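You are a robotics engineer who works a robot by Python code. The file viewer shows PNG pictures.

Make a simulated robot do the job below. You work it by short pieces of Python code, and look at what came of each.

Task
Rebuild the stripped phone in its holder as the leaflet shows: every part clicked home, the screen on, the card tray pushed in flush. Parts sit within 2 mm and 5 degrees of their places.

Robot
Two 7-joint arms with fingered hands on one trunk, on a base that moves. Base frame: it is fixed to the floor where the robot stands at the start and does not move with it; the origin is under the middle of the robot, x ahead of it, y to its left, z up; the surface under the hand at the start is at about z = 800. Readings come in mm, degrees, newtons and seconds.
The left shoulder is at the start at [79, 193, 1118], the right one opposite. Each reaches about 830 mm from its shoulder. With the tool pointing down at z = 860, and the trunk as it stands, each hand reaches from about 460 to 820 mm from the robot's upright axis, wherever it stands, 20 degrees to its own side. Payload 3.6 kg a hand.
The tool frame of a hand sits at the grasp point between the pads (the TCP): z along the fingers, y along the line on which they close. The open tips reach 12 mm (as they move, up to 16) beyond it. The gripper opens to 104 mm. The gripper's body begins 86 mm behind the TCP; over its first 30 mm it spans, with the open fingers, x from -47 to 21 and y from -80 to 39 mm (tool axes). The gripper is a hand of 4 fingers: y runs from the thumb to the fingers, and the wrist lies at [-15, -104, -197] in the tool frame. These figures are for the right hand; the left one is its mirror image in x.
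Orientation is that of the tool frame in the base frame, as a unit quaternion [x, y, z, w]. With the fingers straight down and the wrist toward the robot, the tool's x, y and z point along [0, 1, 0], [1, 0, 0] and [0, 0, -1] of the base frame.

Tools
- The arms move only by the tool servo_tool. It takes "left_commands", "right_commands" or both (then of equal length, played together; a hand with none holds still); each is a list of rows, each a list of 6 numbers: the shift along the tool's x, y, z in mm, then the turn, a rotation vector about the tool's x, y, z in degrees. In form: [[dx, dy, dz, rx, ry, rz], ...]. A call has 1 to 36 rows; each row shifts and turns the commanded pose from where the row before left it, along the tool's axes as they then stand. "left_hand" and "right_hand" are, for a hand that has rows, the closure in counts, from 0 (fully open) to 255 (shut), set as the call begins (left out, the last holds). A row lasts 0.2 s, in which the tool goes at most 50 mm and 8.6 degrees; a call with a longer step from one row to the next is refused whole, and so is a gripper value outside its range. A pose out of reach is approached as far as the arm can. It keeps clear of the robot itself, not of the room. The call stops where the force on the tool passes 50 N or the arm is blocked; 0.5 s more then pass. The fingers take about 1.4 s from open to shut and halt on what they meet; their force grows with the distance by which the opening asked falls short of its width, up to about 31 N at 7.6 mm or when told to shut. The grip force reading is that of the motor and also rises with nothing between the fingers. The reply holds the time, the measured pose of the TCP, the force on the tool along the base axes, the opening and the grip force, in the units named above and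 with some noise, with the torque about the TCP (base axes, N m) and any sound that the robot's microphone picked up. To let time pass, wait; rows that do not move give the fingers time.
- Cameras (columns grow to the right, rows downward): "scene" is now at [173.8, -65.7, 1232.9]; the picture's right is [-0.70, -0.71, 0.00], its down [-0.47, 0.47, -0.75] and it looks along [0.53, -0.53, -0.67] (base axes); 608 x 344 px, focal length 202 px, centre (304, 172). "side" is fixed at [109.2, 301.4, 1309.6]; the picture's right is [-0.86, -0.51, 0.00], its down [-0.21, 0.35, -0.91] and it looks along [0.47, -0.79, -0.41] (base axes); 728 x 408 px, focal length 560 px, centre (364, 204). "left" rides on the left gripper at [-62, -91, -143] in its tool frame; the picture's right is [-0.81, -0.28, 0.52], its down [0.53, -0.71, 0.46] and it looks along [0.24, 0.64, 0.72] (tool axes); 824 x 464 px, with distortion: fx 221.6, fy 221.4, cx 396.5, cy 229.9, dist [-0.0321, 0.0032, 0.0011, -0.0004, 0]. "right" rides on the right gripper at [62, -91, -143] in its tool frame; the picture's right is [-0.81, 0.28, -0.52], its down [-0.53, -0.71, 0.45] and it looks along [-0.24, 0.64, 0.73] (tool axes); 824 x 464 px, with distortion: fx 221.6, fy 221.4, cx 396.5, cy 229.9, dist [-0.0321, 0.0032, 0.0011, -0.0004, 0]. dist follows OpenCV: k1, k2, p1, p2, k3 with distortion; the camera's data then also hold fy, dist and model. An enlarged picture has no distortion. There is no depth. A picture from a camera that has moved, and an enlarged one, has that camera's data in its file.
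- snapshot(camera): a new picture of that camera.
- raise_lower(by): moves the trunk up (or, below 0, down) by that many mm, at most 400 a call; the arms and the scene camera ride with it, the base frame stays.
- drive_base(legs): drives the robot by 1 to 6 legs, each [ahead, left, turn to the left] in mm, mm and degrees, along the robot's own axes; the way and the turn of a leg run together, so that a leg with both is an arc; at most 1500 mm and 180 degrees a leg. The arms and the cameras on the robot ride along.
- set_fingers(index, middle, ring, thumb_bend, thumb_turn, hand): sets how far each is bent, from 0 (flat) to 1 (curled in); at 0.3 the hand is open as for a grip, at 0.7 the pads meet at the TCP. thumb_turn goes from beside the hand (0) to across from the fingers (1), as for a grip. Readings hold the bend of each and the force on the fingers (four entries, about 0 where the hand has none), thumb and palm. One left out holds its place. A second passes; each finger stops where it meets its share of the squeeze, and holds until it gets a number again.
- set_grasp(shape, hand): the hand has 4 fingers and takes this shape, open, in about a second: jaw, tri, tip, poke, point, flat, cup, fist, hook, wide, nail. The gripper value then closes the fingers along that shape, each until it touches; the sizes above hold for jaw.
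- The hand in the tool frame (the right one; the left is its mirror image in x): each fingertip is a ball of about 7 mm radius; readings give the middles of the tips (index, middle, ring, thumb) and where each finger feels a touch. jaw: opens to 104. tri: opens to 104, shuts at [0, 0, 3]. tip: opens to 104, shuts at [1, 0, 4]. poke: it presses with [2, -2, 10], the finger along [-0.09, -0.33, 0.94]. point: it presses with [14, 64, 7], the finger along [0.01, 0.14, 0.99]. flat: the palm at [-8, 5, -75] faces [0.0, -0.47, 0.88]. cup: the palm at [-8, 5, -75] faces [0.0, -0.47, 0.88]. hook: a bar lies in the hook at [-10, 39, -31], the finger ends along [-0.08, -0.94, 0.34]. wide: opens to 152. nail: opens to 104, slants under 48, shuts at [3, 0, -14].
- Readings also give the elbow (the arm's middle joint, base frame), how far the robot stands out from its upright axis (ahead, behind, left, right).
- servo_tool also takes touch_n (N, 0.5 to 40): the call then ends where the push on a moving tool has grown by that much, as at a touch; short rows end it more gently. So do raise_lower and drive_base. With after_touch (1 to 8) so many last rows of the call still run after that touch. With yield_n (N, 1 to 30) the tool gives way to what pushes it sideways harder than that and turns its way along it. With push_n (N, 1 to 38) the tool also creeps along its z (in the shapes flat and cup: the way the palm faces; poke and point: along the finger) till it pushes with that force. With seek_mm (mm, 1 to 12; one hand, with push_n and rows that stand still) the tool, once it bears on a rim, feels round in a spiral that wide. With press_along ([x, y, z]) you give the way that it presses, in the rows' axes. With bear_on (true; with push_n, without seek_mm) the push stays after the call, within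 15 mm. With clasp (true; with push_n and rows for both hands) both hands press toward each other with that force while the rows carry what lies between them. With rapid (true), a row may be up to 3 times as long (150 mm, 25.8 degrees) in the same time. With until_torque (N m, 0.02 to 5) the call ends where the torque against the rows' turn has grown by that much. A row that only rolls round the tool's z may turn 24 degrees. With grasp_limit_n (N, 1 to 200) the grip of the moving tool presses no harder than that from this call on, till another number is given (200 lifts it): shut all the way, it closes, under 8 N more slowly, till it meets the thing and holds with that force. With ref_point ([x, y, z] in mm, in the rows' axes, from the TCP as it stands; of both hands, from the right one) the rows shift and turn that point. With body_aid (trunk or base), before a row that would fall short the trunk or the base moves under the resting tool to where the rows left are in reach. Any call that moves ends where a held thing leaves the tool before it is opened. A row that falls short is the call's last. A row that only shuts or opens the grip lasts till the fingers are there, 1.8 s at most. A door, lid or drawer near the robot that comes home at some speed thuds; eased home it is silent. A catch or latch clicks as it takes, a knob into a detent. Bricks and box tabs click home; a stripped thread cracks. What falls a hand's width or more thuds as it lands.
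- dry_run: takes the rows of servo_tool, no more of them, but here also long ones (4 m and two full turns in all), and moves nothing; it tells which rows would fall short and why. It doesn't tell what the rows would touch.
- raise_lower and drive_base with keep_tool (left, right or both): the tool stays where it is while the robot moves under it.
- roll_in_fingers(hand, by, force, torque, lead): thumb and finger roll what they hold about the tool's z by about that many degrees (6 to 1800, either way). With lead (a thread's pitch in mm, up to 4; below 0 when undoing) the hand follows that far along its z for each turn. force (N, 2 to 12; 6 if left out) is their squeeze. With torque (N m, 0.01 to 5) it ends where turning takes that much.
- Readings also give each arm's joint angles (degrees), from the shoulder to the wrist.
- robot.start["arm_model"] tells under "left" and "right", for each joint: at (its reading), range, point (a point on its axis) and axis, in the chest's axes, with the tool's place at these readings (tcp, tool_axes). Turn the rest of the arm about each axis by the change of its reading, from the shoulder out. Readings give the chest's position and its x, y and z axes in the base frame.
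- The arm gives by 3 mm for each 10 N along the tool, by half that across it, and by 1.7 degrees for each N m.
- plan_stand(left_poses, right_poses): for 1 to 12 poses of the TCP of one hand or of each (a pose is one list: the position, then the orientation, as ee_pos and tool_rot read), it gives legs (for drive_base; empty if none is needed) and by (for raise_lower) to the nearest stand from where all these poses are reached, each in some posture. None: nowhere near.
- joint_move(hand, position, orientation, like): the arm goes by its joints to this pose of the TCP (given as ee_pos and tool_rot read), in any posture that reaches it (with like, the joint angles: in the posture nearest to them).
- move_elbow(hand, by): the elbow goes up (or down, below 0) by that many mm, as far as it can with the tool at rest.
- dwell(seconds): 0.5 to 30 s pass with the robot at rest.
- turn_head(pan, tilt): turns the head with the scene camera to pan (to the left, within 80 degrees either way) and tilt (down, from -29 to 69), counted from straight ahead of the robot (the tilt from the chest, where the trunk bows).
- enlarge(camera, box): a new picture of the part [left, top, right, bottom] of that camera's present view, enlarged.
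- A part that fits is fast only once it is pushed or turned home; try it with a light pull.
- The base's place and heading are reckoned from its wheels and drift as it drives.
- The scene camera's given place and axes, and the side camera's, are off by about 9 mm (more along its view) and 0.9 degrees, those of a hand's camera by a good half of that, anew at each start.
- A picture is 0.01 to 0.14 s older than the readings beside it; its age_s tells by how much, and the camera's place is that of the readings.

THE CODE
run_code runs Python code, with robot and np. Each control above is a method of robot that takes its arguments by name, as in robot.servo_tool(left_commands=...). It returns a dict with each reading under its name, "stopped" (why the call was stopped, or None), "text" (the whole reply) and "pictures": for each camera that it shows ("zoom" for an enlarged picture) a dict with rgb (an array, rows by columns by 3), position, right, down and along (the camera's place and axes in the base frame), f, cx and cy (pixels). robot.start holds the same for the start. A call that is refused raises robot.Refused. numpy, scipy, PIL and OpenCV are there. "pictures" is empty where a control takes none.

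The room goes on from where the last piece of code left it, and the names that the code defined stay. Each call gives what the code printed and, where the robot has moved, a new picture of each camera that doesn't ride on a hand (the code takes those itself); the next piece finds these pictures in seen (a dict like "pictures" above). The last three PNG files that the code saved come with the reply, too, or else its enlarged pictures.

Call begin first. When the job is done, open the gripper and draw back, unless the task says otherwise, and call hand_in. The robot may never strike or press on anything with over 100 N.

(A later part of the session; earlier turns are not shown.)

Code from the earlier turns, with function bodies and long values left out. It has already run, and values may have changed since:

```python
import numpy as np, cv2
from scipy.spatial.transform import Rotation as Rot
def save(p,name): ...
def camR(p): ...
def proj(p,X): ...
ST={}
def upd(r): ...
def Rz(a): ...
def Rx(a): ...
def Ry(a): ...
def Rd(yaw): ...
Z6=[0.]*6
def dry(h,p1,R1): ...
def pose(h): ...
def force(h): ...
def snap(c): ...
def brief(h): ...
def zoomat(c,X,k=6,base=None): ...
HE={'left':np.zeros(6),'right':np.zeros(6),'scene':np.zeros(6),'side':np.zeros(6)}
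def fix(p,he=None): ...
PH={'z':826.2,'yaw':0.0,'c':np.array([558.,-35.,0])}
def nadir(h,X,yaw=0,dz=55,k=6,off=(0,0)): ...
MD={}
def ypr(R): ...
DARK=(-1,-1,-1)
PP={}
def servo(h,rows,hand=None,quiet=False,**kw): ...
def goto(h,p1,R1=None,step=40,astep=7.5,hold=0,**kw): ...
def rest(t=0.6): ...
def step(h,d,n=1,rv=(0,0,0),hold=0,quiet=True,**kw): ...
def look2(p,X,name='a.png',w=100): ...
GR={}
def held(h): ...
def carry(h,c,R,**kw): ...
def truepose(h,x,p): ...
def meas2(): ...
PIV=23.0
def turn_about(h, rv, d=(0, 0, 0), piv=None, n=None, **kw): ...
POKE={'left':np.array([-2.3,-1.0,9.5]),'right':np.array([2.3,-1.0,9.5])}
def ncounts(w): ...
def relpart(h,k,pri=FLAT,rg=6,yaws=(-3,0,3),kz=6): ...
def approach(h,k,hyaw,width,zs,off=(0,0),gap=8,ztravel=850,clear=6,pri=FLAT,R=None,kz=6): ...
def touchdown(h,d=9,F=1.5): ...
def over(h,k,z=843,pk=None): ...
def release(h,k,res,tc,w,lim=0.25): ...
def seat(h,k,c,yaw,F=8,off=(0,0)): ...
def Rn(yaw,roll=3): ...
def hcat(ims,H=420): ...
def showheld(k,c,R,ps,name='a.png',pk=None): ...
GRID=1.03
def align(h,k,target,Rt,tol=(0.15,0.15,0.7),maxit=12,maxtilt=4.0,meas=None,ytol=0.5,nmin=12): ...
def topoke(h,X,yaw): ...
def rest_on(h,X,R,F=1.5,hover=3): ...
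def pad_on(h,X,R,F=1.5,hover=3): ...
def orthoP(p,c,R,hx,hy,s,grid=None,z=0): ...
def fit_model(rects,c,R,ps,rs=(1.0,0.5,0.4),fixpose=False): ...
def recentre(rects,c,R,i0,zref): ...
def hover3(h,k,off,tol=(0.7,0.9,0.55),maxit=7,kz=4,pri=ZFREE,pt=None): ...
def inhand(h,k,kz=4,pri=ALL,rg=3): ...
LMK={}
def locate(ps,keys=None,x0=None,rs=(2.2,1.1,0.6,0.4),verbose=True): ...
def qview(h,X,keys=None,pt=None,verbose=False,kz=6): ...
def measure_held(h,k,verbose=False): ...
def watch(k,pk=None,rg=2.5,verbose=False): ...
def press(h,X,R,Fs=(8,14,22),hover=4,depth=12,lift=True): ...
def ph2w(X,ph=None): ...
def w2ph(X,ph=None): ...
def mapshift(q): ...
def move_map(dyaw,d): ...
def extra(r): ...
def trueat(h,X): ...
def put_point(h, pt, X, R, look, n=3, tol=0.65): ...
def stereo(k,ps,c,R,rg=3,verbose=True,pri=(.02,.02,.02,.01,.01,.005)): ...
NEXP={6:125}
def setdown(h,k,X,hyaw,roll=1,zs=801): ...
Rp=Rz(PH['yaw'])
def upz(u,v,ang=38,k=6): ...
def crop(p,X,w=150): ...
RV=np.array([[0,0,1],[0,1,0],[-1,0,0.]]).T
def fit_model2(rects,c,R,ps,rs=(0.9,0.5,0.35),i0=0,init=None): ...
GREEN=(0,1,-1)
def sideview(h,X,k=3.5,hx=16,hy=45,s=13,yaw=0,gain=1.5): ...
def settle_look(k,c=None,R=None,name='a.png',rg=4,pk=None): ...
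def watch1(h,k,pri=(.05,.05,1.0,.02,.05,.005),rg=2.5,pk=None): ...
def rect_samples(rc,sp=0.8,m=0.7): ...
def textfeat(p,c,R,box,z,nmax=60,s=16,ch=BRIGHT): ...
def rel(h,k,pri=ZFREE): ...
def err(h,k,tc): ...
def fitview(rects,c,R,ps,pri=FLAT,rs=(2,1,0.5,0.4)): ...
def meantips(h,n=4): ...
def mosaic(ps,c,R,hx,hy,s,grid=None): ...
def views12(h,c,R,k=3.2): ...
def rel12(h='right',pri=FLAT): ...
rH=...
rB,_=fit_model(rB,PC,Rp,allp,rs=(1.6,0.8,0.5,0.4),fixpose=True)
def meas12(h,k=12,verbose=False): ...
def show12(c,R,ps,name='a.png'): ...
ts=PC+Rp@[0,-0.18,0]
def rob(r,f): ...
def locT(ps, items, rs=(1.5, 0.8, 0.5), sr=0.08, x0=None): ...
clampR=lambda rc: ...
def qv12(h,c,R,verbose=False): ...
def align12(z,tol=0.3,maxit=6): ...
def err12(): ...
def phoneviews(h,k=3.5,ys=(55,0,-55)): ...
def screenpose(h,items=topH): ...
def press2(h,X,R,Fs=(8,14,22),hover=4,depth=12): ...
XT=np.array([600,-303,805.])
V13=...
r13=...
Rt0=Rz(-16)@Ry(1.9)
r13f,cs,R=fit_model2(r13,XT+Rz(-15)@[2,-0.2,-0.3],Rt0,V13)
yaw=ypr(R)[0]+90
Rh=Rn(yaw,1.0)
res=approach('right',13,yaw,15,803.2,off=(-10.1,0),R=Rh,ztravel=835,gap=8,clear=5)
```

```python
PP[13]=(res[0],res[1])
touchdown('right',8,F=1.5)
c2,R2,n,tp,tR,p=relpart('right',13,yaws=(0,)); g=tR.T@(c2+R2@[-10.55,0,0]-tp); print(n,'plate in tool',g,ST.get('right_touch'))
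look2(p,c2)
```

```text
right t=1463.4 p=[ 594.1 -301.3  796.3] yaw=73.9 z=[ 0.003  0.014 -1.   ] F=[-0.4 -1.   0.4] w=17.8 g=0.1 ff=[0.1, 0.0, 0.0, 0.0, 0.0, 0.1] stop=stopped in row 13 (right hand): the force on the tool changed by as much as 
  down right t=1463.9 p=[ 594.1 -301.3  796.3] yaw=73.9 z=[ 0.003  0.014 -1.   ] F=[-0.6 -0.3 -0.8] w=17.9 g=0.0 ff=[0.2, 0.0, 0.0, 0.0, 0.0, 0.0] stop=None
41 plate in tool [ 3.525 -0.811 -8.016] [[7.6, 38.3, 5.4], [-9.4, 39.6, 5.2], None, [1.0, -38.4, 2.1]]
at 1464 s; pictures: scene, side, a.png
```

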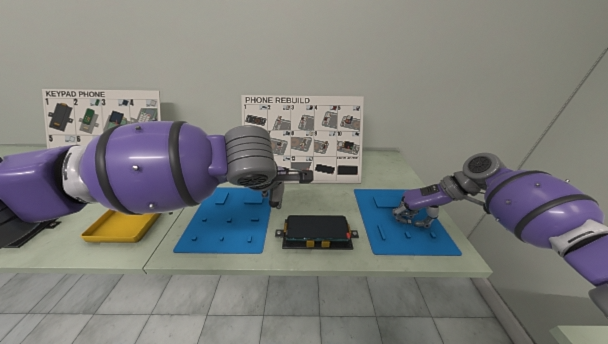

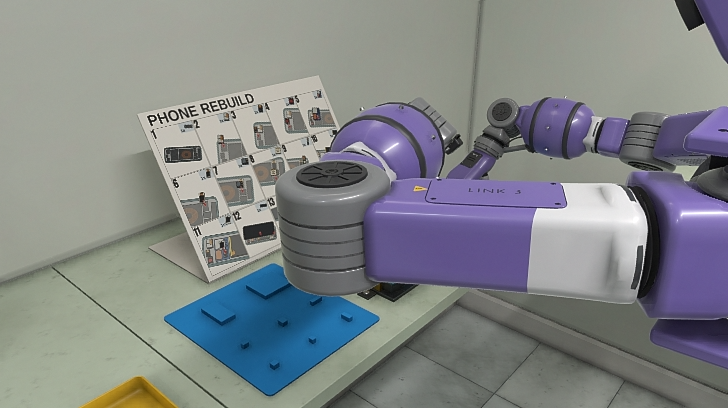

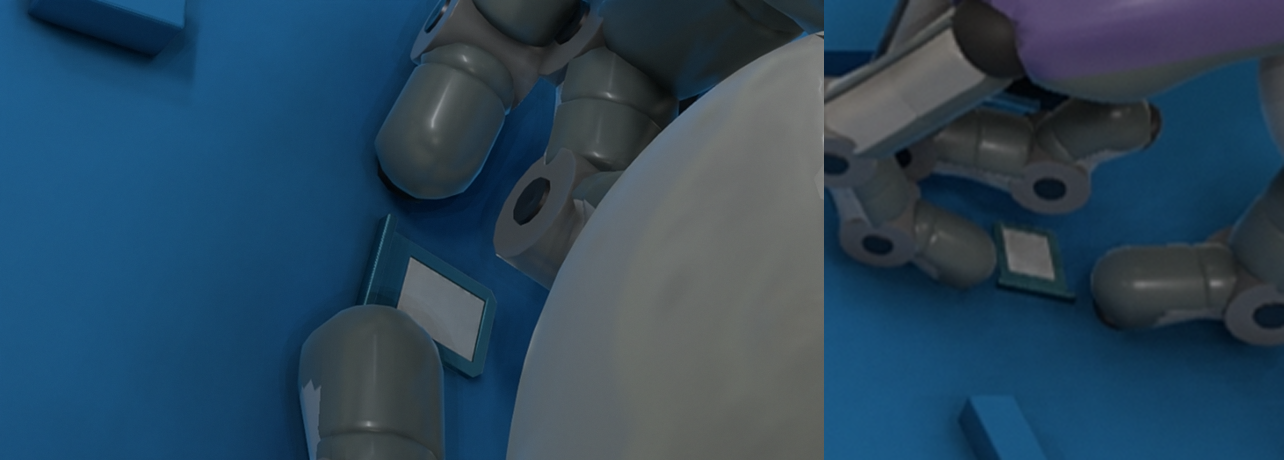

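```python
PP[13]=(c2,R2); GR['right']=(tR.T@(c2-tp),tR.T@R2); ST.pop('right_touch',None)
r=servo('right',[Z6]*6,hand=ncounts(3),grasp_limit_n=4.5); r=rest(); print(r.get('right_touch'),brief('right'))
PRI13=(.02,.02,.3,.03,.03,.005)
p,c3=inhand('right',13,kz=6,pri=PRI13)
ff=ST['right_finger forces']
if min(ff[0],ff[4])>2:
    step('right',[0,0,5],4); p,c3=inhand('right',13,kz=6,pri=PRI13); print(ST.get('right_touch'))
look2(p,c3)
```

```text
right t=1465.8 p=[ 594.1 -301.2  796.8] yaw=73.9 z=[ 0.003  0.014 -1.   ] F=[0.3 0.2 1.1] w=8.5 g=4.2 ff=[4.4, 0.1, 0.0, 0.1, 4.4, 0.0] stop=None 
[[1.8, 5.8, -8.0], None, None, [2.1, -9.5, -8.5]] right t=1466.4 p=[ 594.  -301.2  796.8] yaw=73.9 z=[ 0.003  0.014 -1.   ] F=[ 1.1 -0.1  1.1] w=8.5 g=4.8 ff=[4.7, 0.0, 0.1, 0.1, 4.6, 0.0] stop=None
  in hand 33 [-7.99 -0.81 -5.7 ] ypr [-14.9   0.3  -0.8] right t=1466.9 p=[ 594.  -301.2  796.8] yaw=73.9 z=[ 0.003  0.014 -1.   ] F=[-0.6 -0.2  2.3] w=8.5 g=4.7 ff=[4.7, 0.0, 0.0, 0.1, 4.4, 0.1] stop=None
  in hand 33 [-8.14 -0.62 -5.67] ypr [-15.9  -1.6  -2.9] right t=1468.7 p=[ 593.5 -301.6  801.2] yaw=73.9 z=[ 0.003  0.014 -1.   ] F=[-0.6 -0.4  0.6] w=8.4 g=3.9 ff=[3.9, 0.0, 0.0, 0.0, 3.9, 0.1] stop=None
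[[1.9, 6.1, -7.3], None, None, [1.6, -9.4, -7.1]]
at 1469 s; pictures: scene, side, a.png
```

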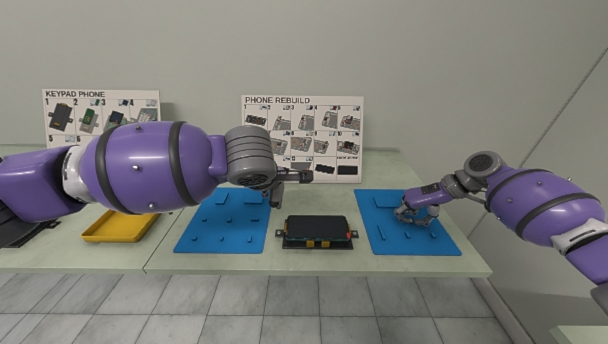

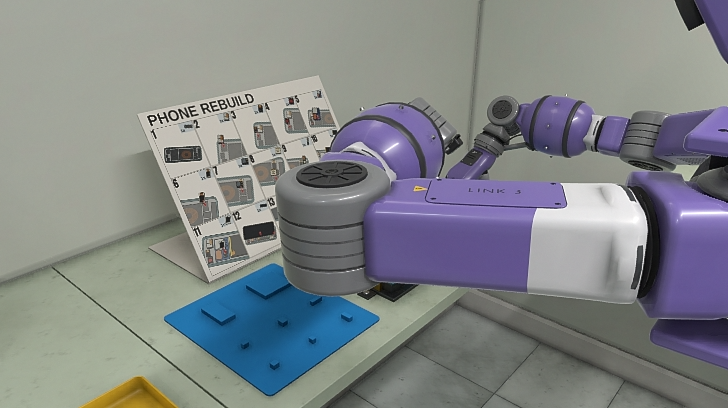

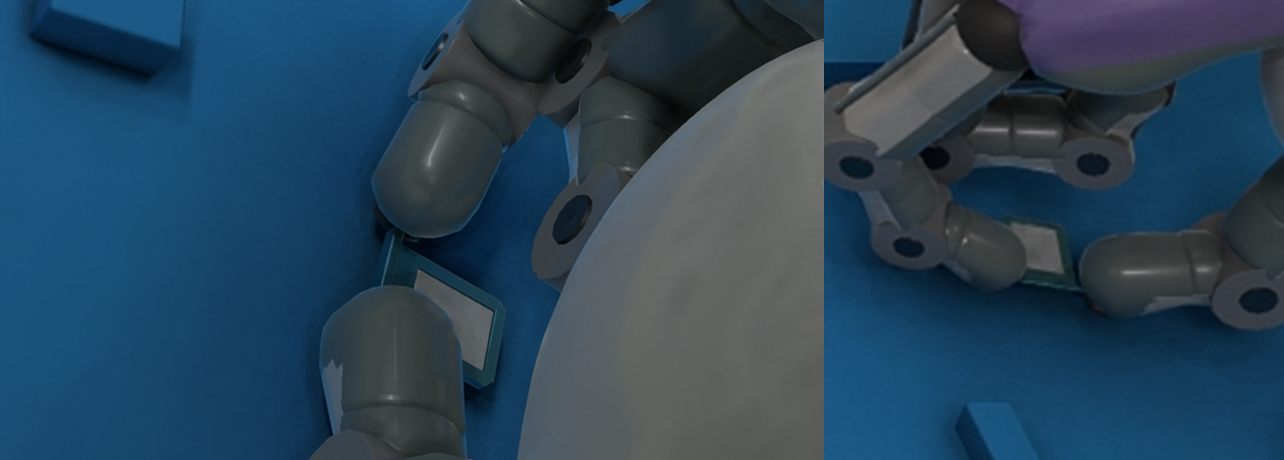

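```python
SL=ph2w([520.1,-90.63,827.3])
goto('left',[560,50,872],Rd(0)@Rx(-40),quiet=True)
tR=pose('right')[1]; GR['right']=(np.array([-8.1,-0.7,-7.0]),tR.T@Rz(-15.9))
step('right',[0,0,24],6)
print(dry('right',SL+[-30,0,0]-Rn(90,1)@GR['right'][0],Rn(90,1))[:120])
carry('right',[520,-220,836],Rz(-5),step=12,astep=3,quiet=True); p,c3=inhand('right',13,kz=6,pri=PRI13)
ff=ST['right_finger forces']
if min(ff[0],ff[4])>2:
    Rh=Rn(90+PH['yaw'],1.0)
    goto('right',np.array([SL[0]-32,-170,834])-Rh@GR['right'][0],Rh,step=12,astep=3,quiet=True)
    goto('right',SL+[-30,0,4]-Rh@GR['right'][0],Rh,step=12,quiet=True); p,c3=inhand('right',13,kz=6,pri=PRI13)
    save(np.vstack([np.hstack([fix(zoomat('right',SL+[-10,0,0],6))['rgb'],fix(zoomat('left',SL+[-10,0,0],6))['rgb']]),np.hstack([fix(zoomat('right',SL+[-10,20,0],2))['rgb'][:460],fix(zoomat('left',SL+[0,30,0],2))['rgb'][:460]])]),'a.png')
```

```text
every row is in reach
right fingertips at the last pose, as now bent (base frame): [[392.0, -503.0, 835.0], [402.0, -519
  in hand 34 [-7.85 -0.6  -6.81] ypr [-3.3 -1.7 -3.7] right t=1474.7 p=[ 511.3 -217.5  829.2] yaw=84.6 z=[-0.011  0.014 -1.   ] F=[-0.6 -0.5 -0.2] w=8.7 g=4.9 ff=[4.5, 0.1, 0.0, 0.0, 4.7, 0.0] stop=None
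  in hand 34 [-7.44 -0.99 -6.6 ] ypr [ 2.9 -2.6 -2. ] right t=1478.4 p=[482.7 -90.1 826.9] yaw=89.8 z=[ 0.004  0.02  -1.   ] F=[ 0.7  0.4 -0.6] w=8.0 g=4.7 ff=[4.5, 0.0, 0.1, 0.0, 4.5, 0.1] stop=None
at 1478 s; pictures: scene, side, a.png
```

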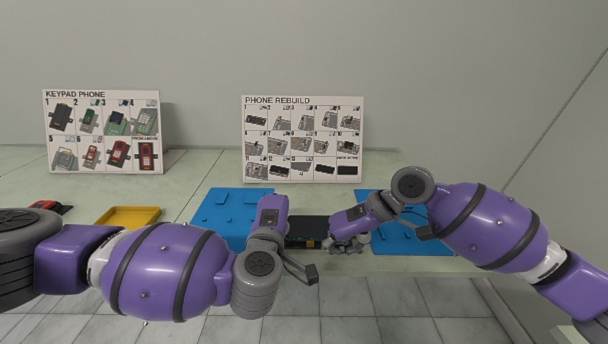

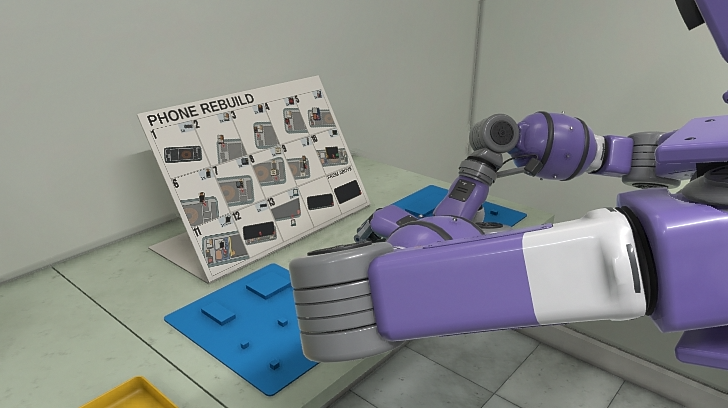

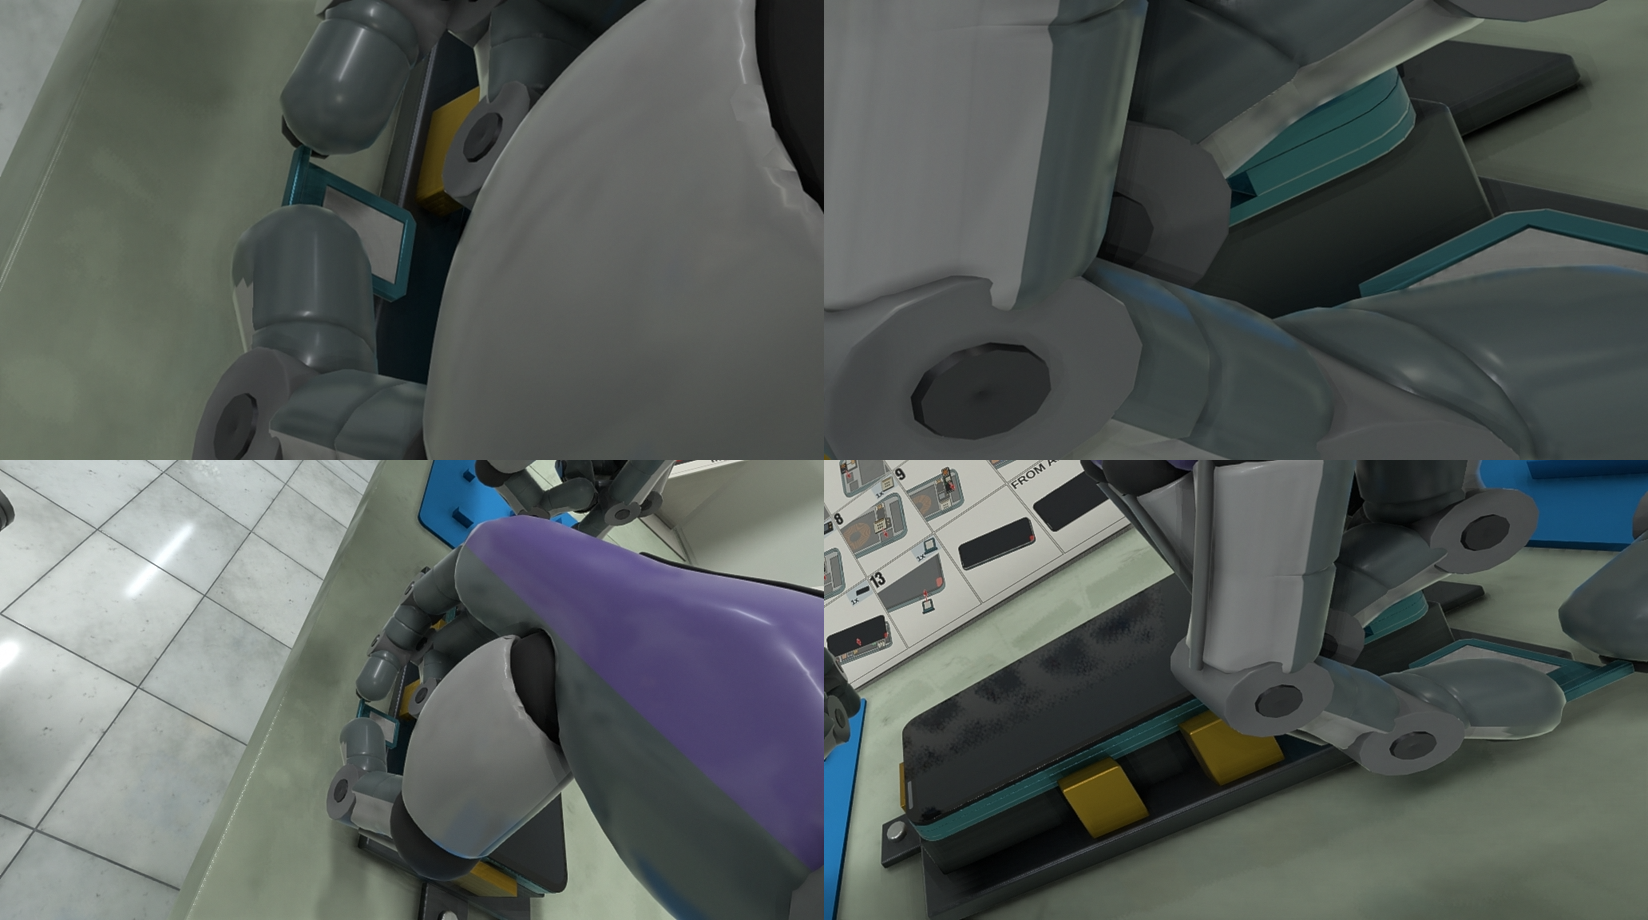

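```python
Rl=Rd(30)@Rx(-55); C=np.array([395,-91,882.]); Tl=C-Rl@np.array([-62,-91,-143.]); print(Tl)
print(dry('left',Tl+[0,0,10],Rl)[:400])
```

```text
[510.648  47.361 874.521]
every row is in reach
left fingertips at the last pose, as now bent (base frame): [[452.0, -383.0, 885.0], [407.0, -387.0, 910.0], [393.0, -376.0, 910.0], [417.0, -400.0, 906.0]]
at 1478 s; pictures: scene, side
```

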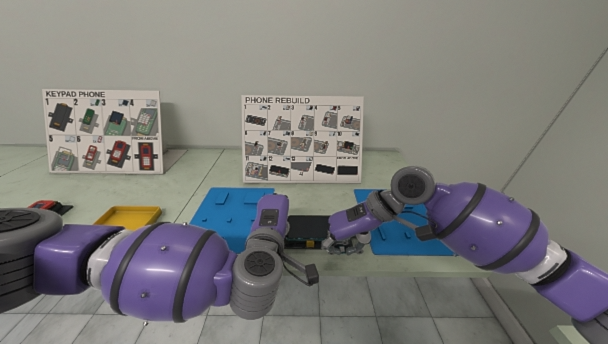

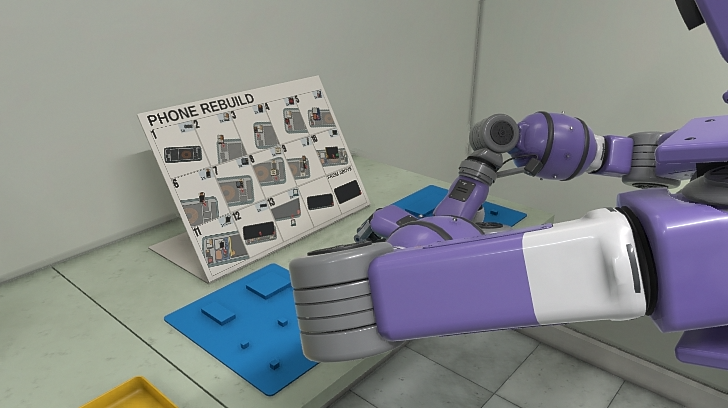

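```python
goto('left',Tl+[0,10,8],Rl,step=12,astep=4,quiet=True); goto('left',Tl,Rl,step=8); rest()
a=snap('left'); q=fix(zoomat('left',SL+[-12,0,0],6,a)); print(q['position'],q['f'])
save(np.vstack([a['rgb'][:460],q['rgb'][:460]]),'a.png')
```

```text
left t=1481.2 p=[511.4  48.3 873.1] yaw=29.9 z=[ 0.707  0.411 -0.575] F=[-0.6 -0.  -0.5] w=0.0 g=0.2 ff=[0.0, 0.1, 0.0, 0.1, 0.0, 0.0] stop=None 
[398.12  -89.295 882.315] 1169.4
at 1482 s; pictures: scene, side, a.png
```

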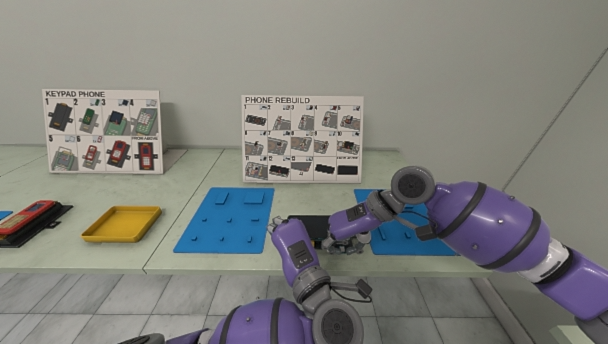

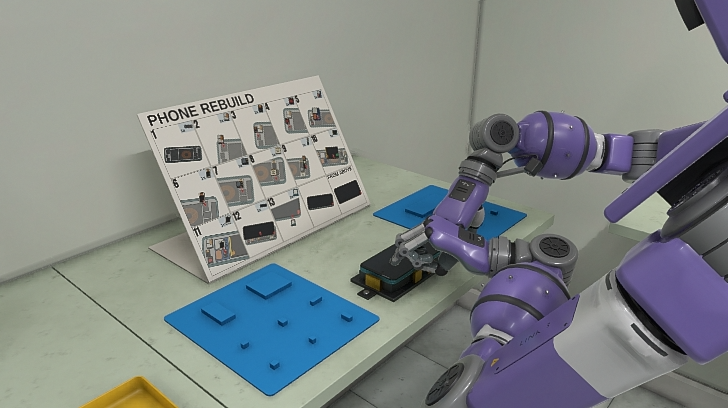

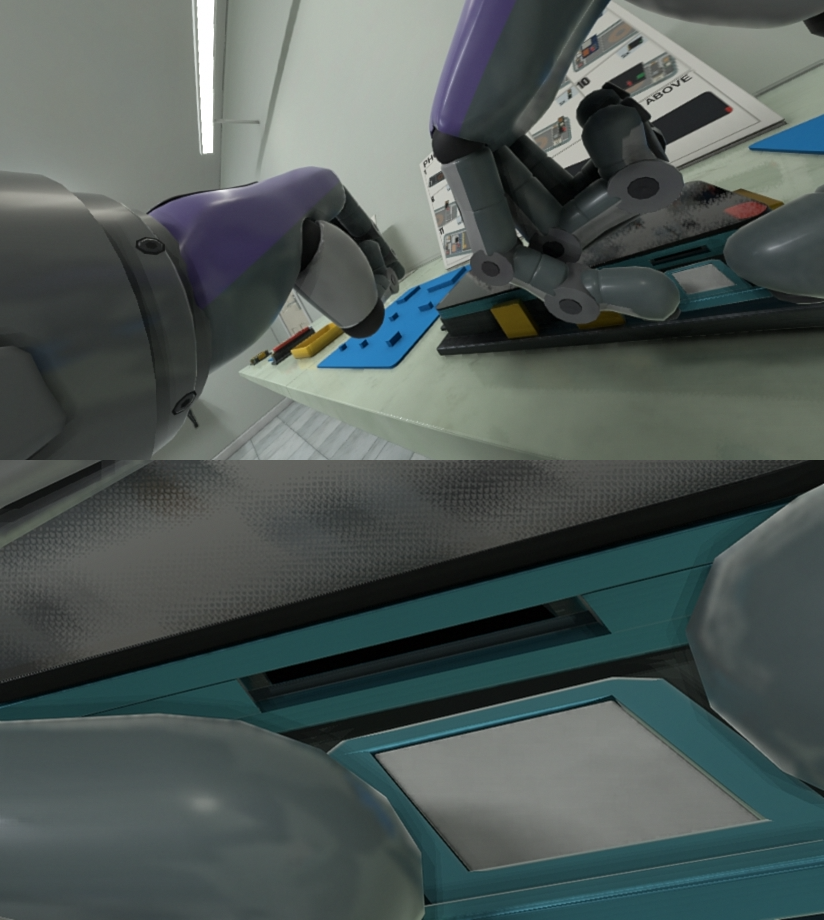

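```python
print(brief('right'))
q=fix(zoomat('left',SL,6)); QS=q
save(np.vstack([np.clip(orthoP(q,SL+[d,0,0],Rp@RV,6,12,45,1).astype(float)*2.2,0,255) for d in(0,2.3)]),'a.png'); d=q['position']-SL; print(d,d[2]/d[0])
```

```text
right t=1481.8 p=[482.7 -90.2 826.9] yaw=89.7 z=[ 0.003  0.016 -1.   ] F=[ 0.6 -0.1  0.5] w=8.0 g=4.4 ff=[4.4, 0.0, 0.0, 0.0, 4.6, 0.0] stop=None
[-121.879    1.147   55.015] -0.4513903709242846
at 1482 s; pictures: a.png
```

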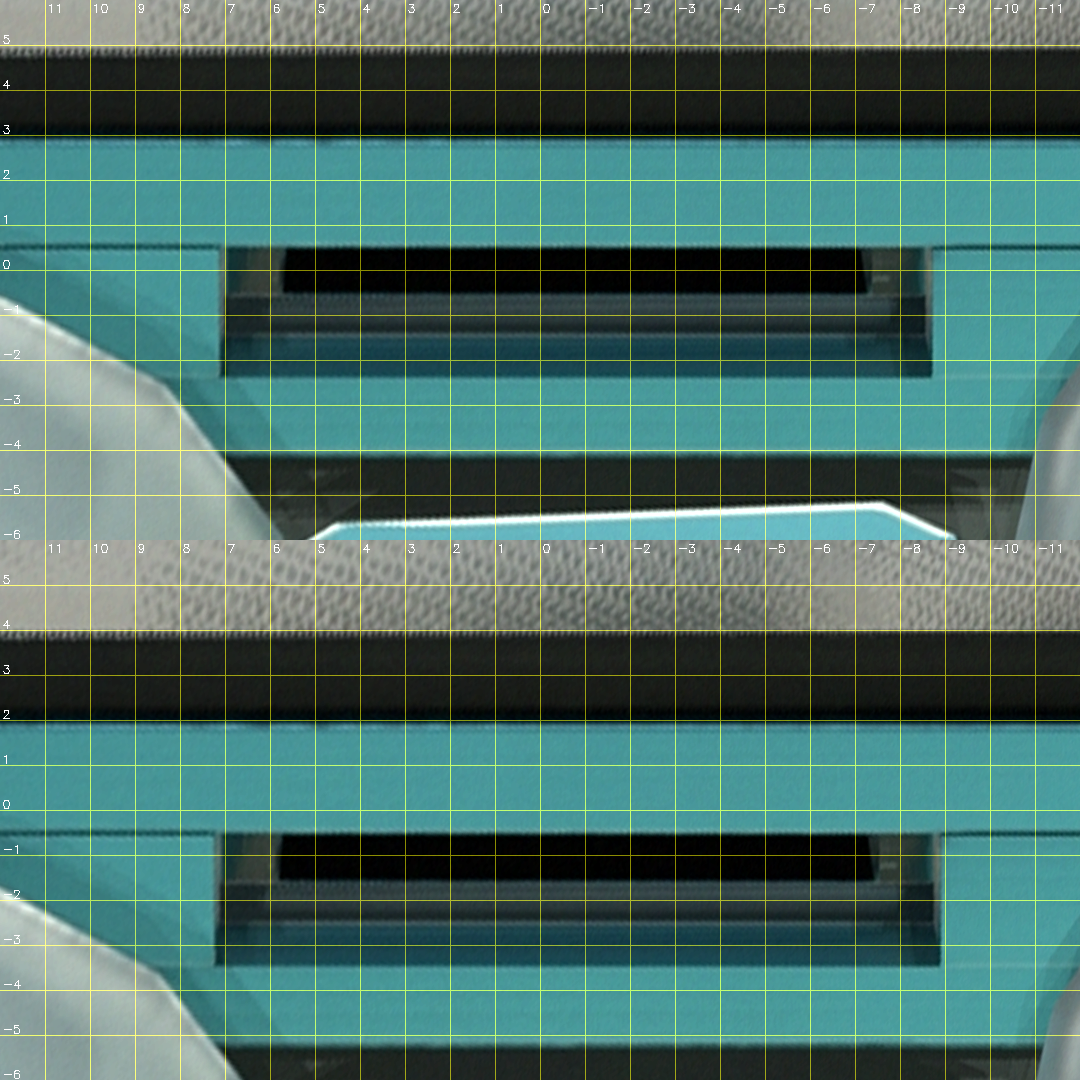

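```python
RSL=Rp@RV
slotR=[{'r':[-1.45,1.45,-7.92,7.92],'z':0,'ch':DARK,'m':0.5,'thr':5,'w':2},{'r':[-3.2,3.85,-13,16],'z':0,'ch':(-1,1,0.8),'e':(0,1),'m':0.5,'thr':5}]
def view13(h,c,extra_items=(),verbose=True):
    a=snap(h); mid=(c+SL)/2
    ps=[zoomat(h,mid,6 if np.linalg.norm(c-SL)<20 or h=='right' else 4.5,a)]
    if h=='right': ps.append(zoomat(h,SL+[5,-20,-8],3,a))
    items=[(slotR,SL,RSL)]+list(extra_items)
    x,inl,n=locT(ps,items,rs=(1.3,0.7,0.4)); 
    if verbose: print(' ',h,'inl',inl,n,'dW',np.round(camR(ps[0]).T@x[:3],2),end='')
    out=[fix(p,HE[h]+x) for p in ps]; out[0]['true']=truepose(h,x,ps[0]); return out
RH13=[dict(rH[1],e=(1,2,3)),dict(rH[5],e=(2,)),rB[0],dict(rB[2],e=(2,))]
def meas13(verbose=True,ritems=None):
    rest(0.5); c,R=held('right')
    pr=view13('right',c,[(RH13,)+LMK['H']] if ritems is None else ritems,verbose); pl=view13('left',c,(),verbose)
    tp,tR=pr[0]['true']; c=tp+tR@GR['right'][0]; R=tR@GR['right'][1]
    c2,R2,n=stereo(13,[pr[0],pl[0]],c,R,rg=2.5,verbose=False,pri=(.01,.01,.01,.003,.003,.003))
    if n>=40: GR['right']=(tR.T@(c2-tp),tR.T@R2)
    tip=Rp.T@(c2+R2@[7.8,0,-0.45]-SL); pl_=Rp.T@(c2+R2@[-10.55,0,-0.45]-SL)
    print(f'\n n{n} tip{np.round(tip,2)} plate{np.round(pl_,2)} ypr{np.round(ypr(Rp.T@R2),1)} g{np.round(GR["right"][0],2)} ff{ST["right_finger forces"]} F{np.round(force("right"),1)}')
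    return c2,R2,n,pr,pl,tip
def show13(m,name='a.png'):
    c,R,n,pr,pl,tip=m; ims=[]
    for q in(pr[0],pl[0]):
        im=np.clip(q['rgb']*1.4,0,255).astype(np.uint8)
        for rc,cc,RR,col in[(MD[13]['rects'][0],c,R,(0,255,0)),(slotR[0],SL,RSL,(255,0,255)),(slotR[1],SL,RSL,(255,0,255))]:
            for uv in proj(q,cc+rect_samples(rc)[0]@RR.T):
                if np.abs(uv).max()<2000: cv2.circle(im,(int(uv[0]),int(uv[1])),1,col,-1)
        ims.append(im[:460])
    save(np.hstack(ims),name)
NEXP[13]=75
m=meas13(); tip=m[5]
step('right',Rp@(np.array([-6,0,0.8])-tip),8,touch_n=2)
m=meas13(); show13(m); save(m[3][1],'b.png')
```

```text
right inl 16 17 dW [-0.   -0.07 -0.03]  left inl 76 76 dW [0.2  0.75 0.82]
 n64 tip[-20.97  -0.41   5.26] plate[-39.26  -1.43   4.14] ypr[ 3.2 -3.5 -0.5] g[-7.76 -1.11 -6.09] ff[4.5, 0.0, 0.0, 0.0, 4.4, 0.1] F[-0.1 -0.3  0. ]
  right inl 117 133 dW [ 0.41  0.79 -0.04]  left inl 59 64 dW [0.14 0.64 0.83]
 n82 tip[-6.72 -0.17  0.71] plate[-25.01  -1.22  -0.35] ypr[ 3.3 -3.3 -0.7] g[-7.42 -0.98 -6.55] ff[4.5, 0.0, 0.0, 0.1, 4.6, 0.0] F[ 0.3  0.4 -0.5]
at 1485 s; pictures: scene, side, a.png, b.png
```

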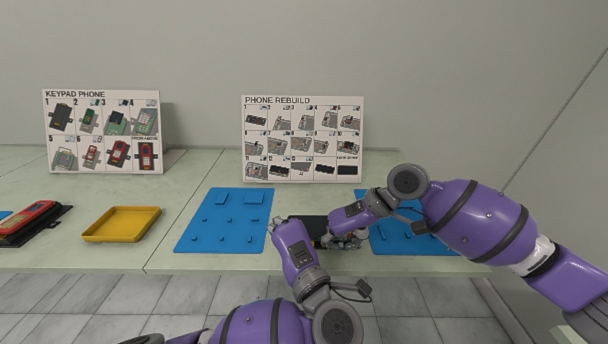

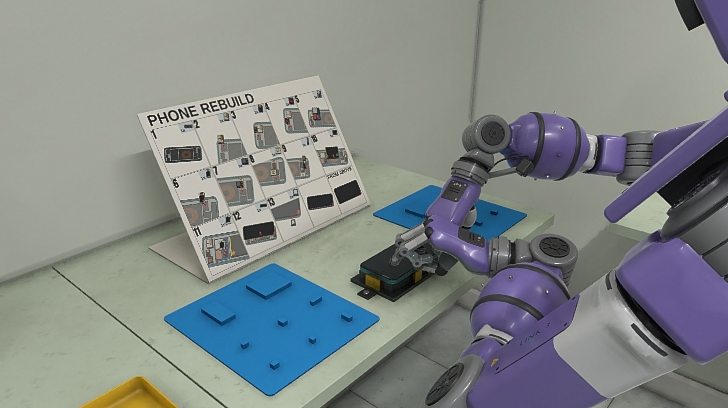

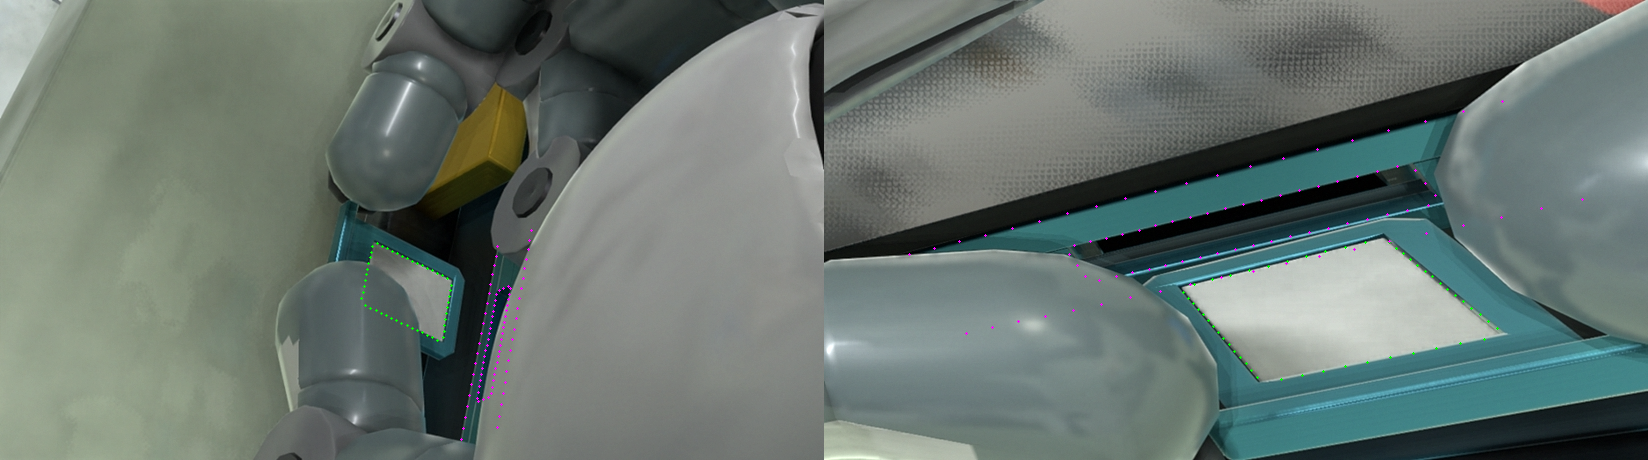

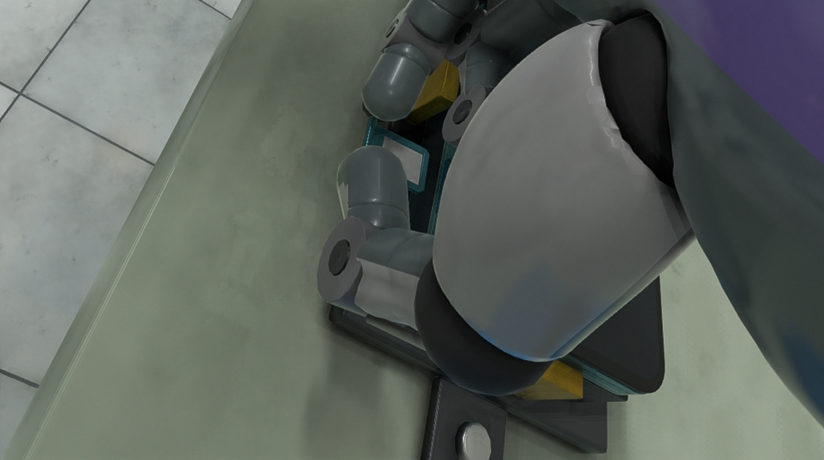

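```python
def align13(ut,maxit=8,zt=0.1,tolz=0.17,toly=0.4,m=None):
    for it in range(maxit):
        m=meas13(verbose=False) if (m is None or it) else m; c,R,n,pr,pl,tip=m
        ff=ST['right_finger forces']
        if n<45 or min(ff[0],ff[4])<2 or np.linalg.norm(force('right'))>2.5 or ff[1]>0.7: print('STOP'); return m,False
        e=Rp@(np.array([ut,0,zt])-tip); dr=np.degrees(Rot.from_matrix(Rp@R.T).as_rotvec())
        rok=abs(dr[2])<1.0 and abs(dr[1])<1.8 and abs(dr[0])<1.8
        if abs(e[0])<0.9 and abs(e[1])<toly and abs(e[2])<tolz and rok: print('ok'); return m,True
        if it==maxit-1: break
        d=np.round(e/GRID)*GRID
        if rok and abs((e-d)[1])<toly and abs((e-d)[2])<tolz: step('right',d,max(1,int(np.abs(d).max()/2))); continue
        tp,tR=pr[0]['true']; arm=SL+Rp@tip-(tp-tR[:,2]*PIV); best=None
        for a in np.arange(-2,2.1,.5):
            for b in np.arange(-5,5.1,.5):
                for z in np.arange(-5,5.1,.5):
                    left=dr-[a,b,z]
                    if np.abs(left).max()>1.5: continue
                    s=Rot.from_rotvec(np.radians([a,b,z])).apply(arm)-arm; d=np.round((e-s)/GRID)*GRID; r_=e-s-d
                    cost=(r_[1]/0.25)**2+(r_[2]/0.08)**2+(left**2)@[0.7,0.5,1.5]+0.6*((a!=0)+0+(b!=0)+(z!=0))
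                    if best is None or cost<best[0]: best=(cost,[a,b,z],d)
        if best is None: print('too skew'); return m,False
        turn_about('right',best[1],best[2])
    return m,False
m,ok=align13(-4.5,m=m); show13(m)
```

```text
n57 tip[-4.31 -0.8  -0.67] plate[-22.65  -0.4   -0.84] ypr[-1.2 -0.5 -1.3] g[-7.37 -1.94 -6.75] ff[4.4, 0.0, 0.0, 0.1, 4.5, 0.0] F[-0.8  1.1  0.9]

 n57 tip[-4.51 -0.35  0.05] plate[-22.85  -0.79   0.21] ypr[1.4 0.5 0.9] g[-7.75 -1.84 -6.16] ff[4.5, 0.1, 0.0, 0.0, 4.5, 0.0] F[-0.4  0.6  0.9]

 n56 tip[-5.21  0.41  0.38] plate[-23.56   0.52   0.39] ypr[-0.3  0.   8.5] g[-6.81 -2.47 -6.85] ff[4.1, 0.0, 0.0, 0.1, 4.4, 0.1] F[ 0.4  0.3 -0.1]
too skew
at 1488 s; pictures: scene, side, a.png
```

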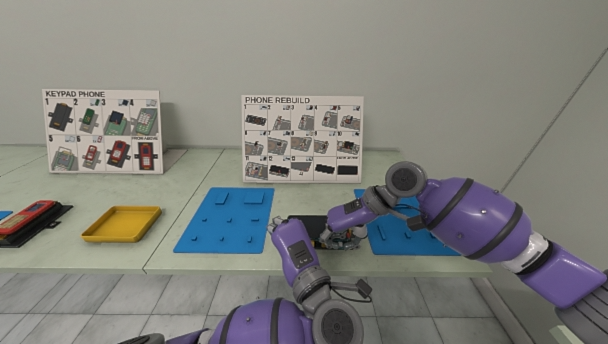

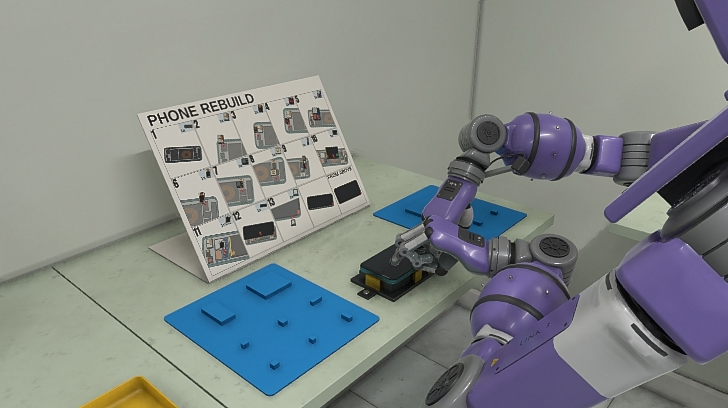

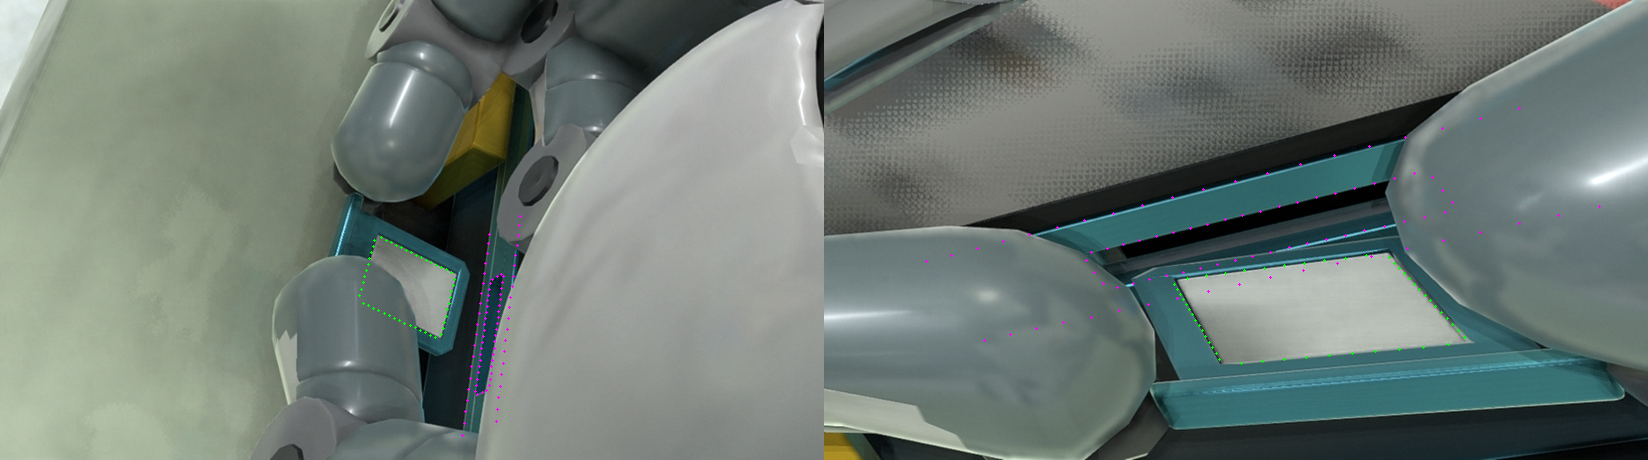

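```python
print(brief('right'),ST.get('right_touch'),ST['right_fingertips'])
c,R=m[0],m[1]; Pc=c+R@[-10.55,0,-0.45]; x=None
a=snap('left'); q1=fix(zoomat('left',Pc,6,a)); q2=fix(zoomat('left',Pc+[0,15,0],2.5,a))
save(np.clip(np.vstack([orthoP(q1,Pc,RSL,8,16,38,2),orthoP(q2,Pc+[0,15,3],RSL,16,38,16,2)]).astype(float)*1.6,0,255),'a.png')
```

```text
right t=1488.2 p=[498.9 -87.3 821.6] yaw=86.2 z=[-0.06   0.029 -0.998] F=[ 0.4  0.3 -0.1] w=8.0 g=4.2 ff=[4.1, 0.0, 0.0, 0.1, 4.4, 0.1] stop=None [[2.5, 5.3, -7.1], None, None, [1.4, -10.0, -7.0]] [[3.8, 10.1, -14.1], [-8.9, -3.7, -55.6], [-24.7, -4.5, -64.5], [3.0, -14.9, -13.0]]
at 1488 s; pictures: a.png
```

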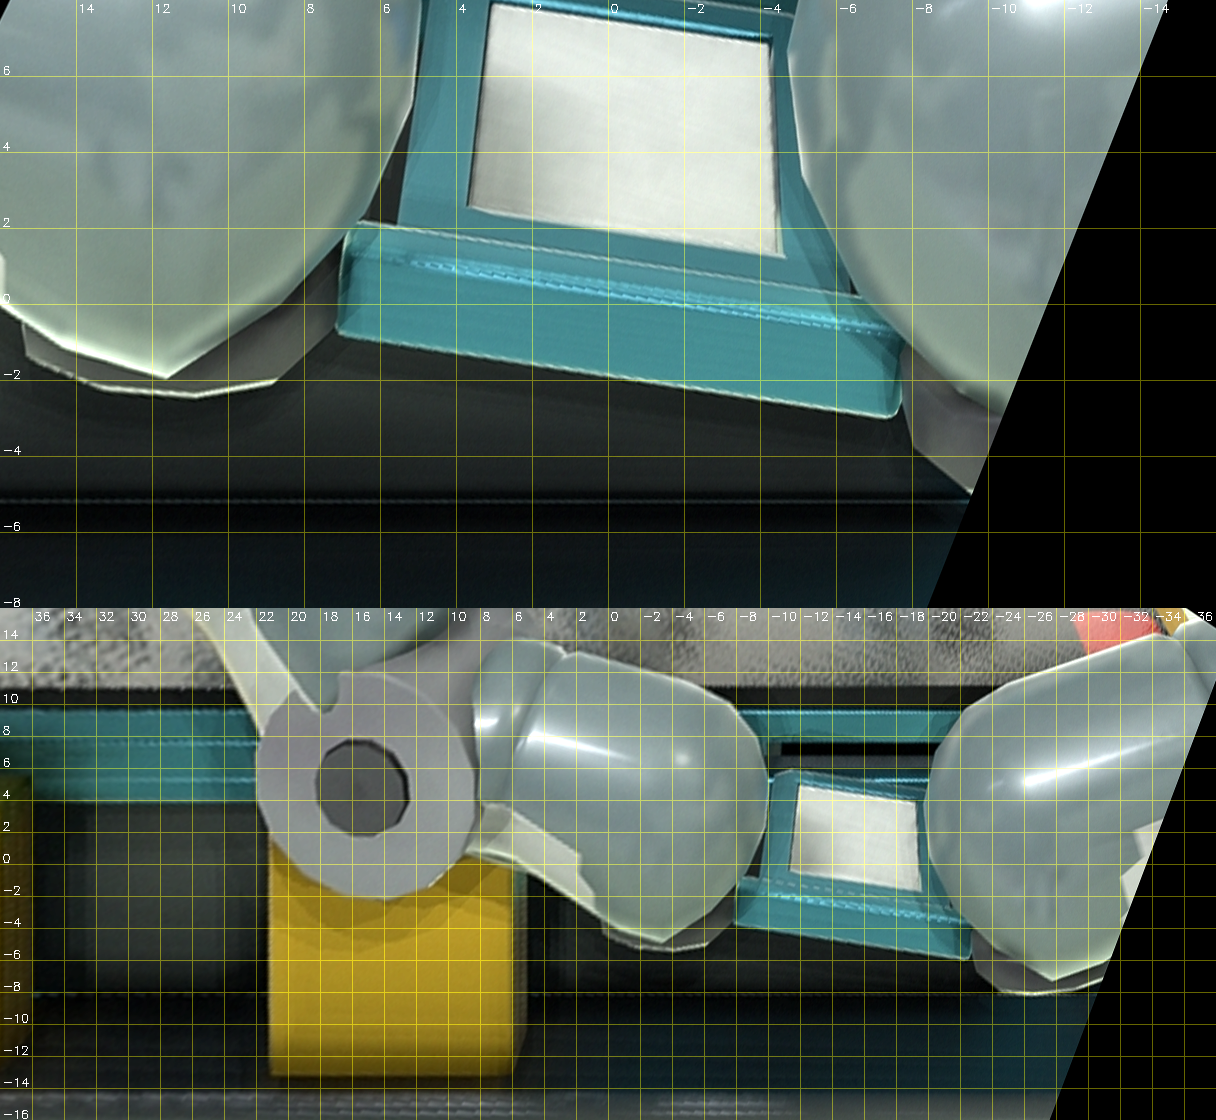

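```python
def align13(ut,maxit=8,zt=0.1,tolz=0.2,toly=0.45,m=None):
    for it in range(maxit):
        m=meas13(verbose=False) if (m is None or it) else m; c,R,n,pr,pl,tip=m
        ff=ST['right_finger forces']
        if n<45 or min(ff[0],ff[4])<2 or np.linalg.norm(force('right'))>2.5 or ff[1]>0.7 or abs(ff[0]-ff[4])>1.2: print('STOP'); return m,False
        e=Rp@(np.array([ut,0,zt])-tip); dr=np.degrees(Rot.from_matrix(Rp@R.T).as_rotvec())
        rok=abs(dr[2])<1.6 and abs(dr[1])<2.0 and abs(dr[0])<2.3
        if abs(e[0])<1.2 and abs(e[1])<toly and abs(e[2])<tolz and rok: print('ok'); return m,True
        if it==maxit-1: break
        d=np.round(e/GRID)*GRID
        if abs(e[0])<1.2: d[0]=0
        if rok and abs((e-d)[1])<toly and abs((e-d)[2])<tolz: step('right',d,max(1,int(np.abs(d).max()/2))); continue
        tp,tR=pr[0]['true']; arm=SL+Rp@tip-(tp-tR[:,2]*PIV); best=None; r0=np.round(dr*2)/2
        for a in set(list(r0[0]+np.arange(-2,2.1,.5))+[0]):
            for b in set(list(r0[1]+np.arange(-2,2.1,.5))+[0]):
                for z in set(list(r0[2]+np.arange(-1,1.1,.5))+[0]):
                    left=dr-[a,b,z]
                    if np.abs(left).max()>2.0: continue
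                    s=Rot.from_rotvec(np.radians([a,b,z])).apply(arm)-arm; d=np.round((e-s)/GRID)*GRID; r_=e-s-d
                    cost=(r_[1]/0.3)**2+(r_[2]/0.1)**2+(left**2)@[0.4,0.5,1.0]+1.0*((a!=0)+0+(b!=0)+(z!=0))
                    if best is None or cost<best[0]: best=(cost,[a,b,z],d)
        turn_about('right',best[1],best[2],n=max(1,int(np.abs(best[1]).max()/2)))
    return m,False
m,ok=align13(-4.5,m=m,maxit=7); show13(m); print(brief('right'))
```

```text
n72 tip[-4.83 -1.36 -0.31] plate[-23.07   0.64  -0.77] ypr[-6.3 -1.4 -9. ] g[-7.26 -1.78 -5.93] ff[4.4, 0.0, 0.0, 0.1, 4.4, 0.1] F[-0.   0.1  0.4]

 n45 tip[-4.38  0.4   3.46] plate[-22.59  -1.71   2.76] ypr[ 6.6 -2.2 11.3] g[-6.47 -2.6  -8.36] ff[4.3, 0.1, 0.1, 0.0, 4.3, 0.0] F[ 0.2 -0.3  0.6]

 n56 tip[-3.25  0.56 -2.3 ] plate[-21.59   0.77  -2.83] ypr[ -0.6  -1.7 -12.2] g[-7.02 -1.18 -7.07] ff[4.2, 0.1, 0.0, 0.0, 4.2, 0.1] F[-0.1 -0.2 -0.3]

 n60 tip[-6.46 -0.31  0.65] plate[-24.8   -0.65   0.32] ypr[ 1.1 -1.   1.3] g[-6.37 -1.88 -7.87] ff[4.4, 0.1, 0.0, 0.0, 4.4, 0.0] F[-0.1 -0.1  0.4]

 n58 tip[-3.02  1.13 -0.93] plate[-21.34   1.5    0.04] ypr[-1.2  3.  -0.5] g[-7.12 -1.04 -6.53] ff[4.6, 0.0, 0.0, 0.0, 4.6, 0.0] F[ 0.3  0.2 -0.1]

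 n55 tip[-5.09 -1.43  0.09] plate[-23.43  -0.82  -0.25] ypr[-1.9 -1.1 -0.6] g[-7.43 -2.27 -6.1 ] ff[4.5, 0.1, 0.0, 0.0, 4.6, 0.0] F[-0.1 -0.   1.1]
right t=1497.9 p=[498.3 -88.7 822.3] yaw=85.1 z=[-0.031  0.013 -0.999] F=[-0.1 -0.   1.1] w=7.4 g=4.1 ff=[4.5, 0.1, 0.0, 0.0, 4.6, 0.0] stop=None
at 1498 s; pictures: scene, side, a.png
```

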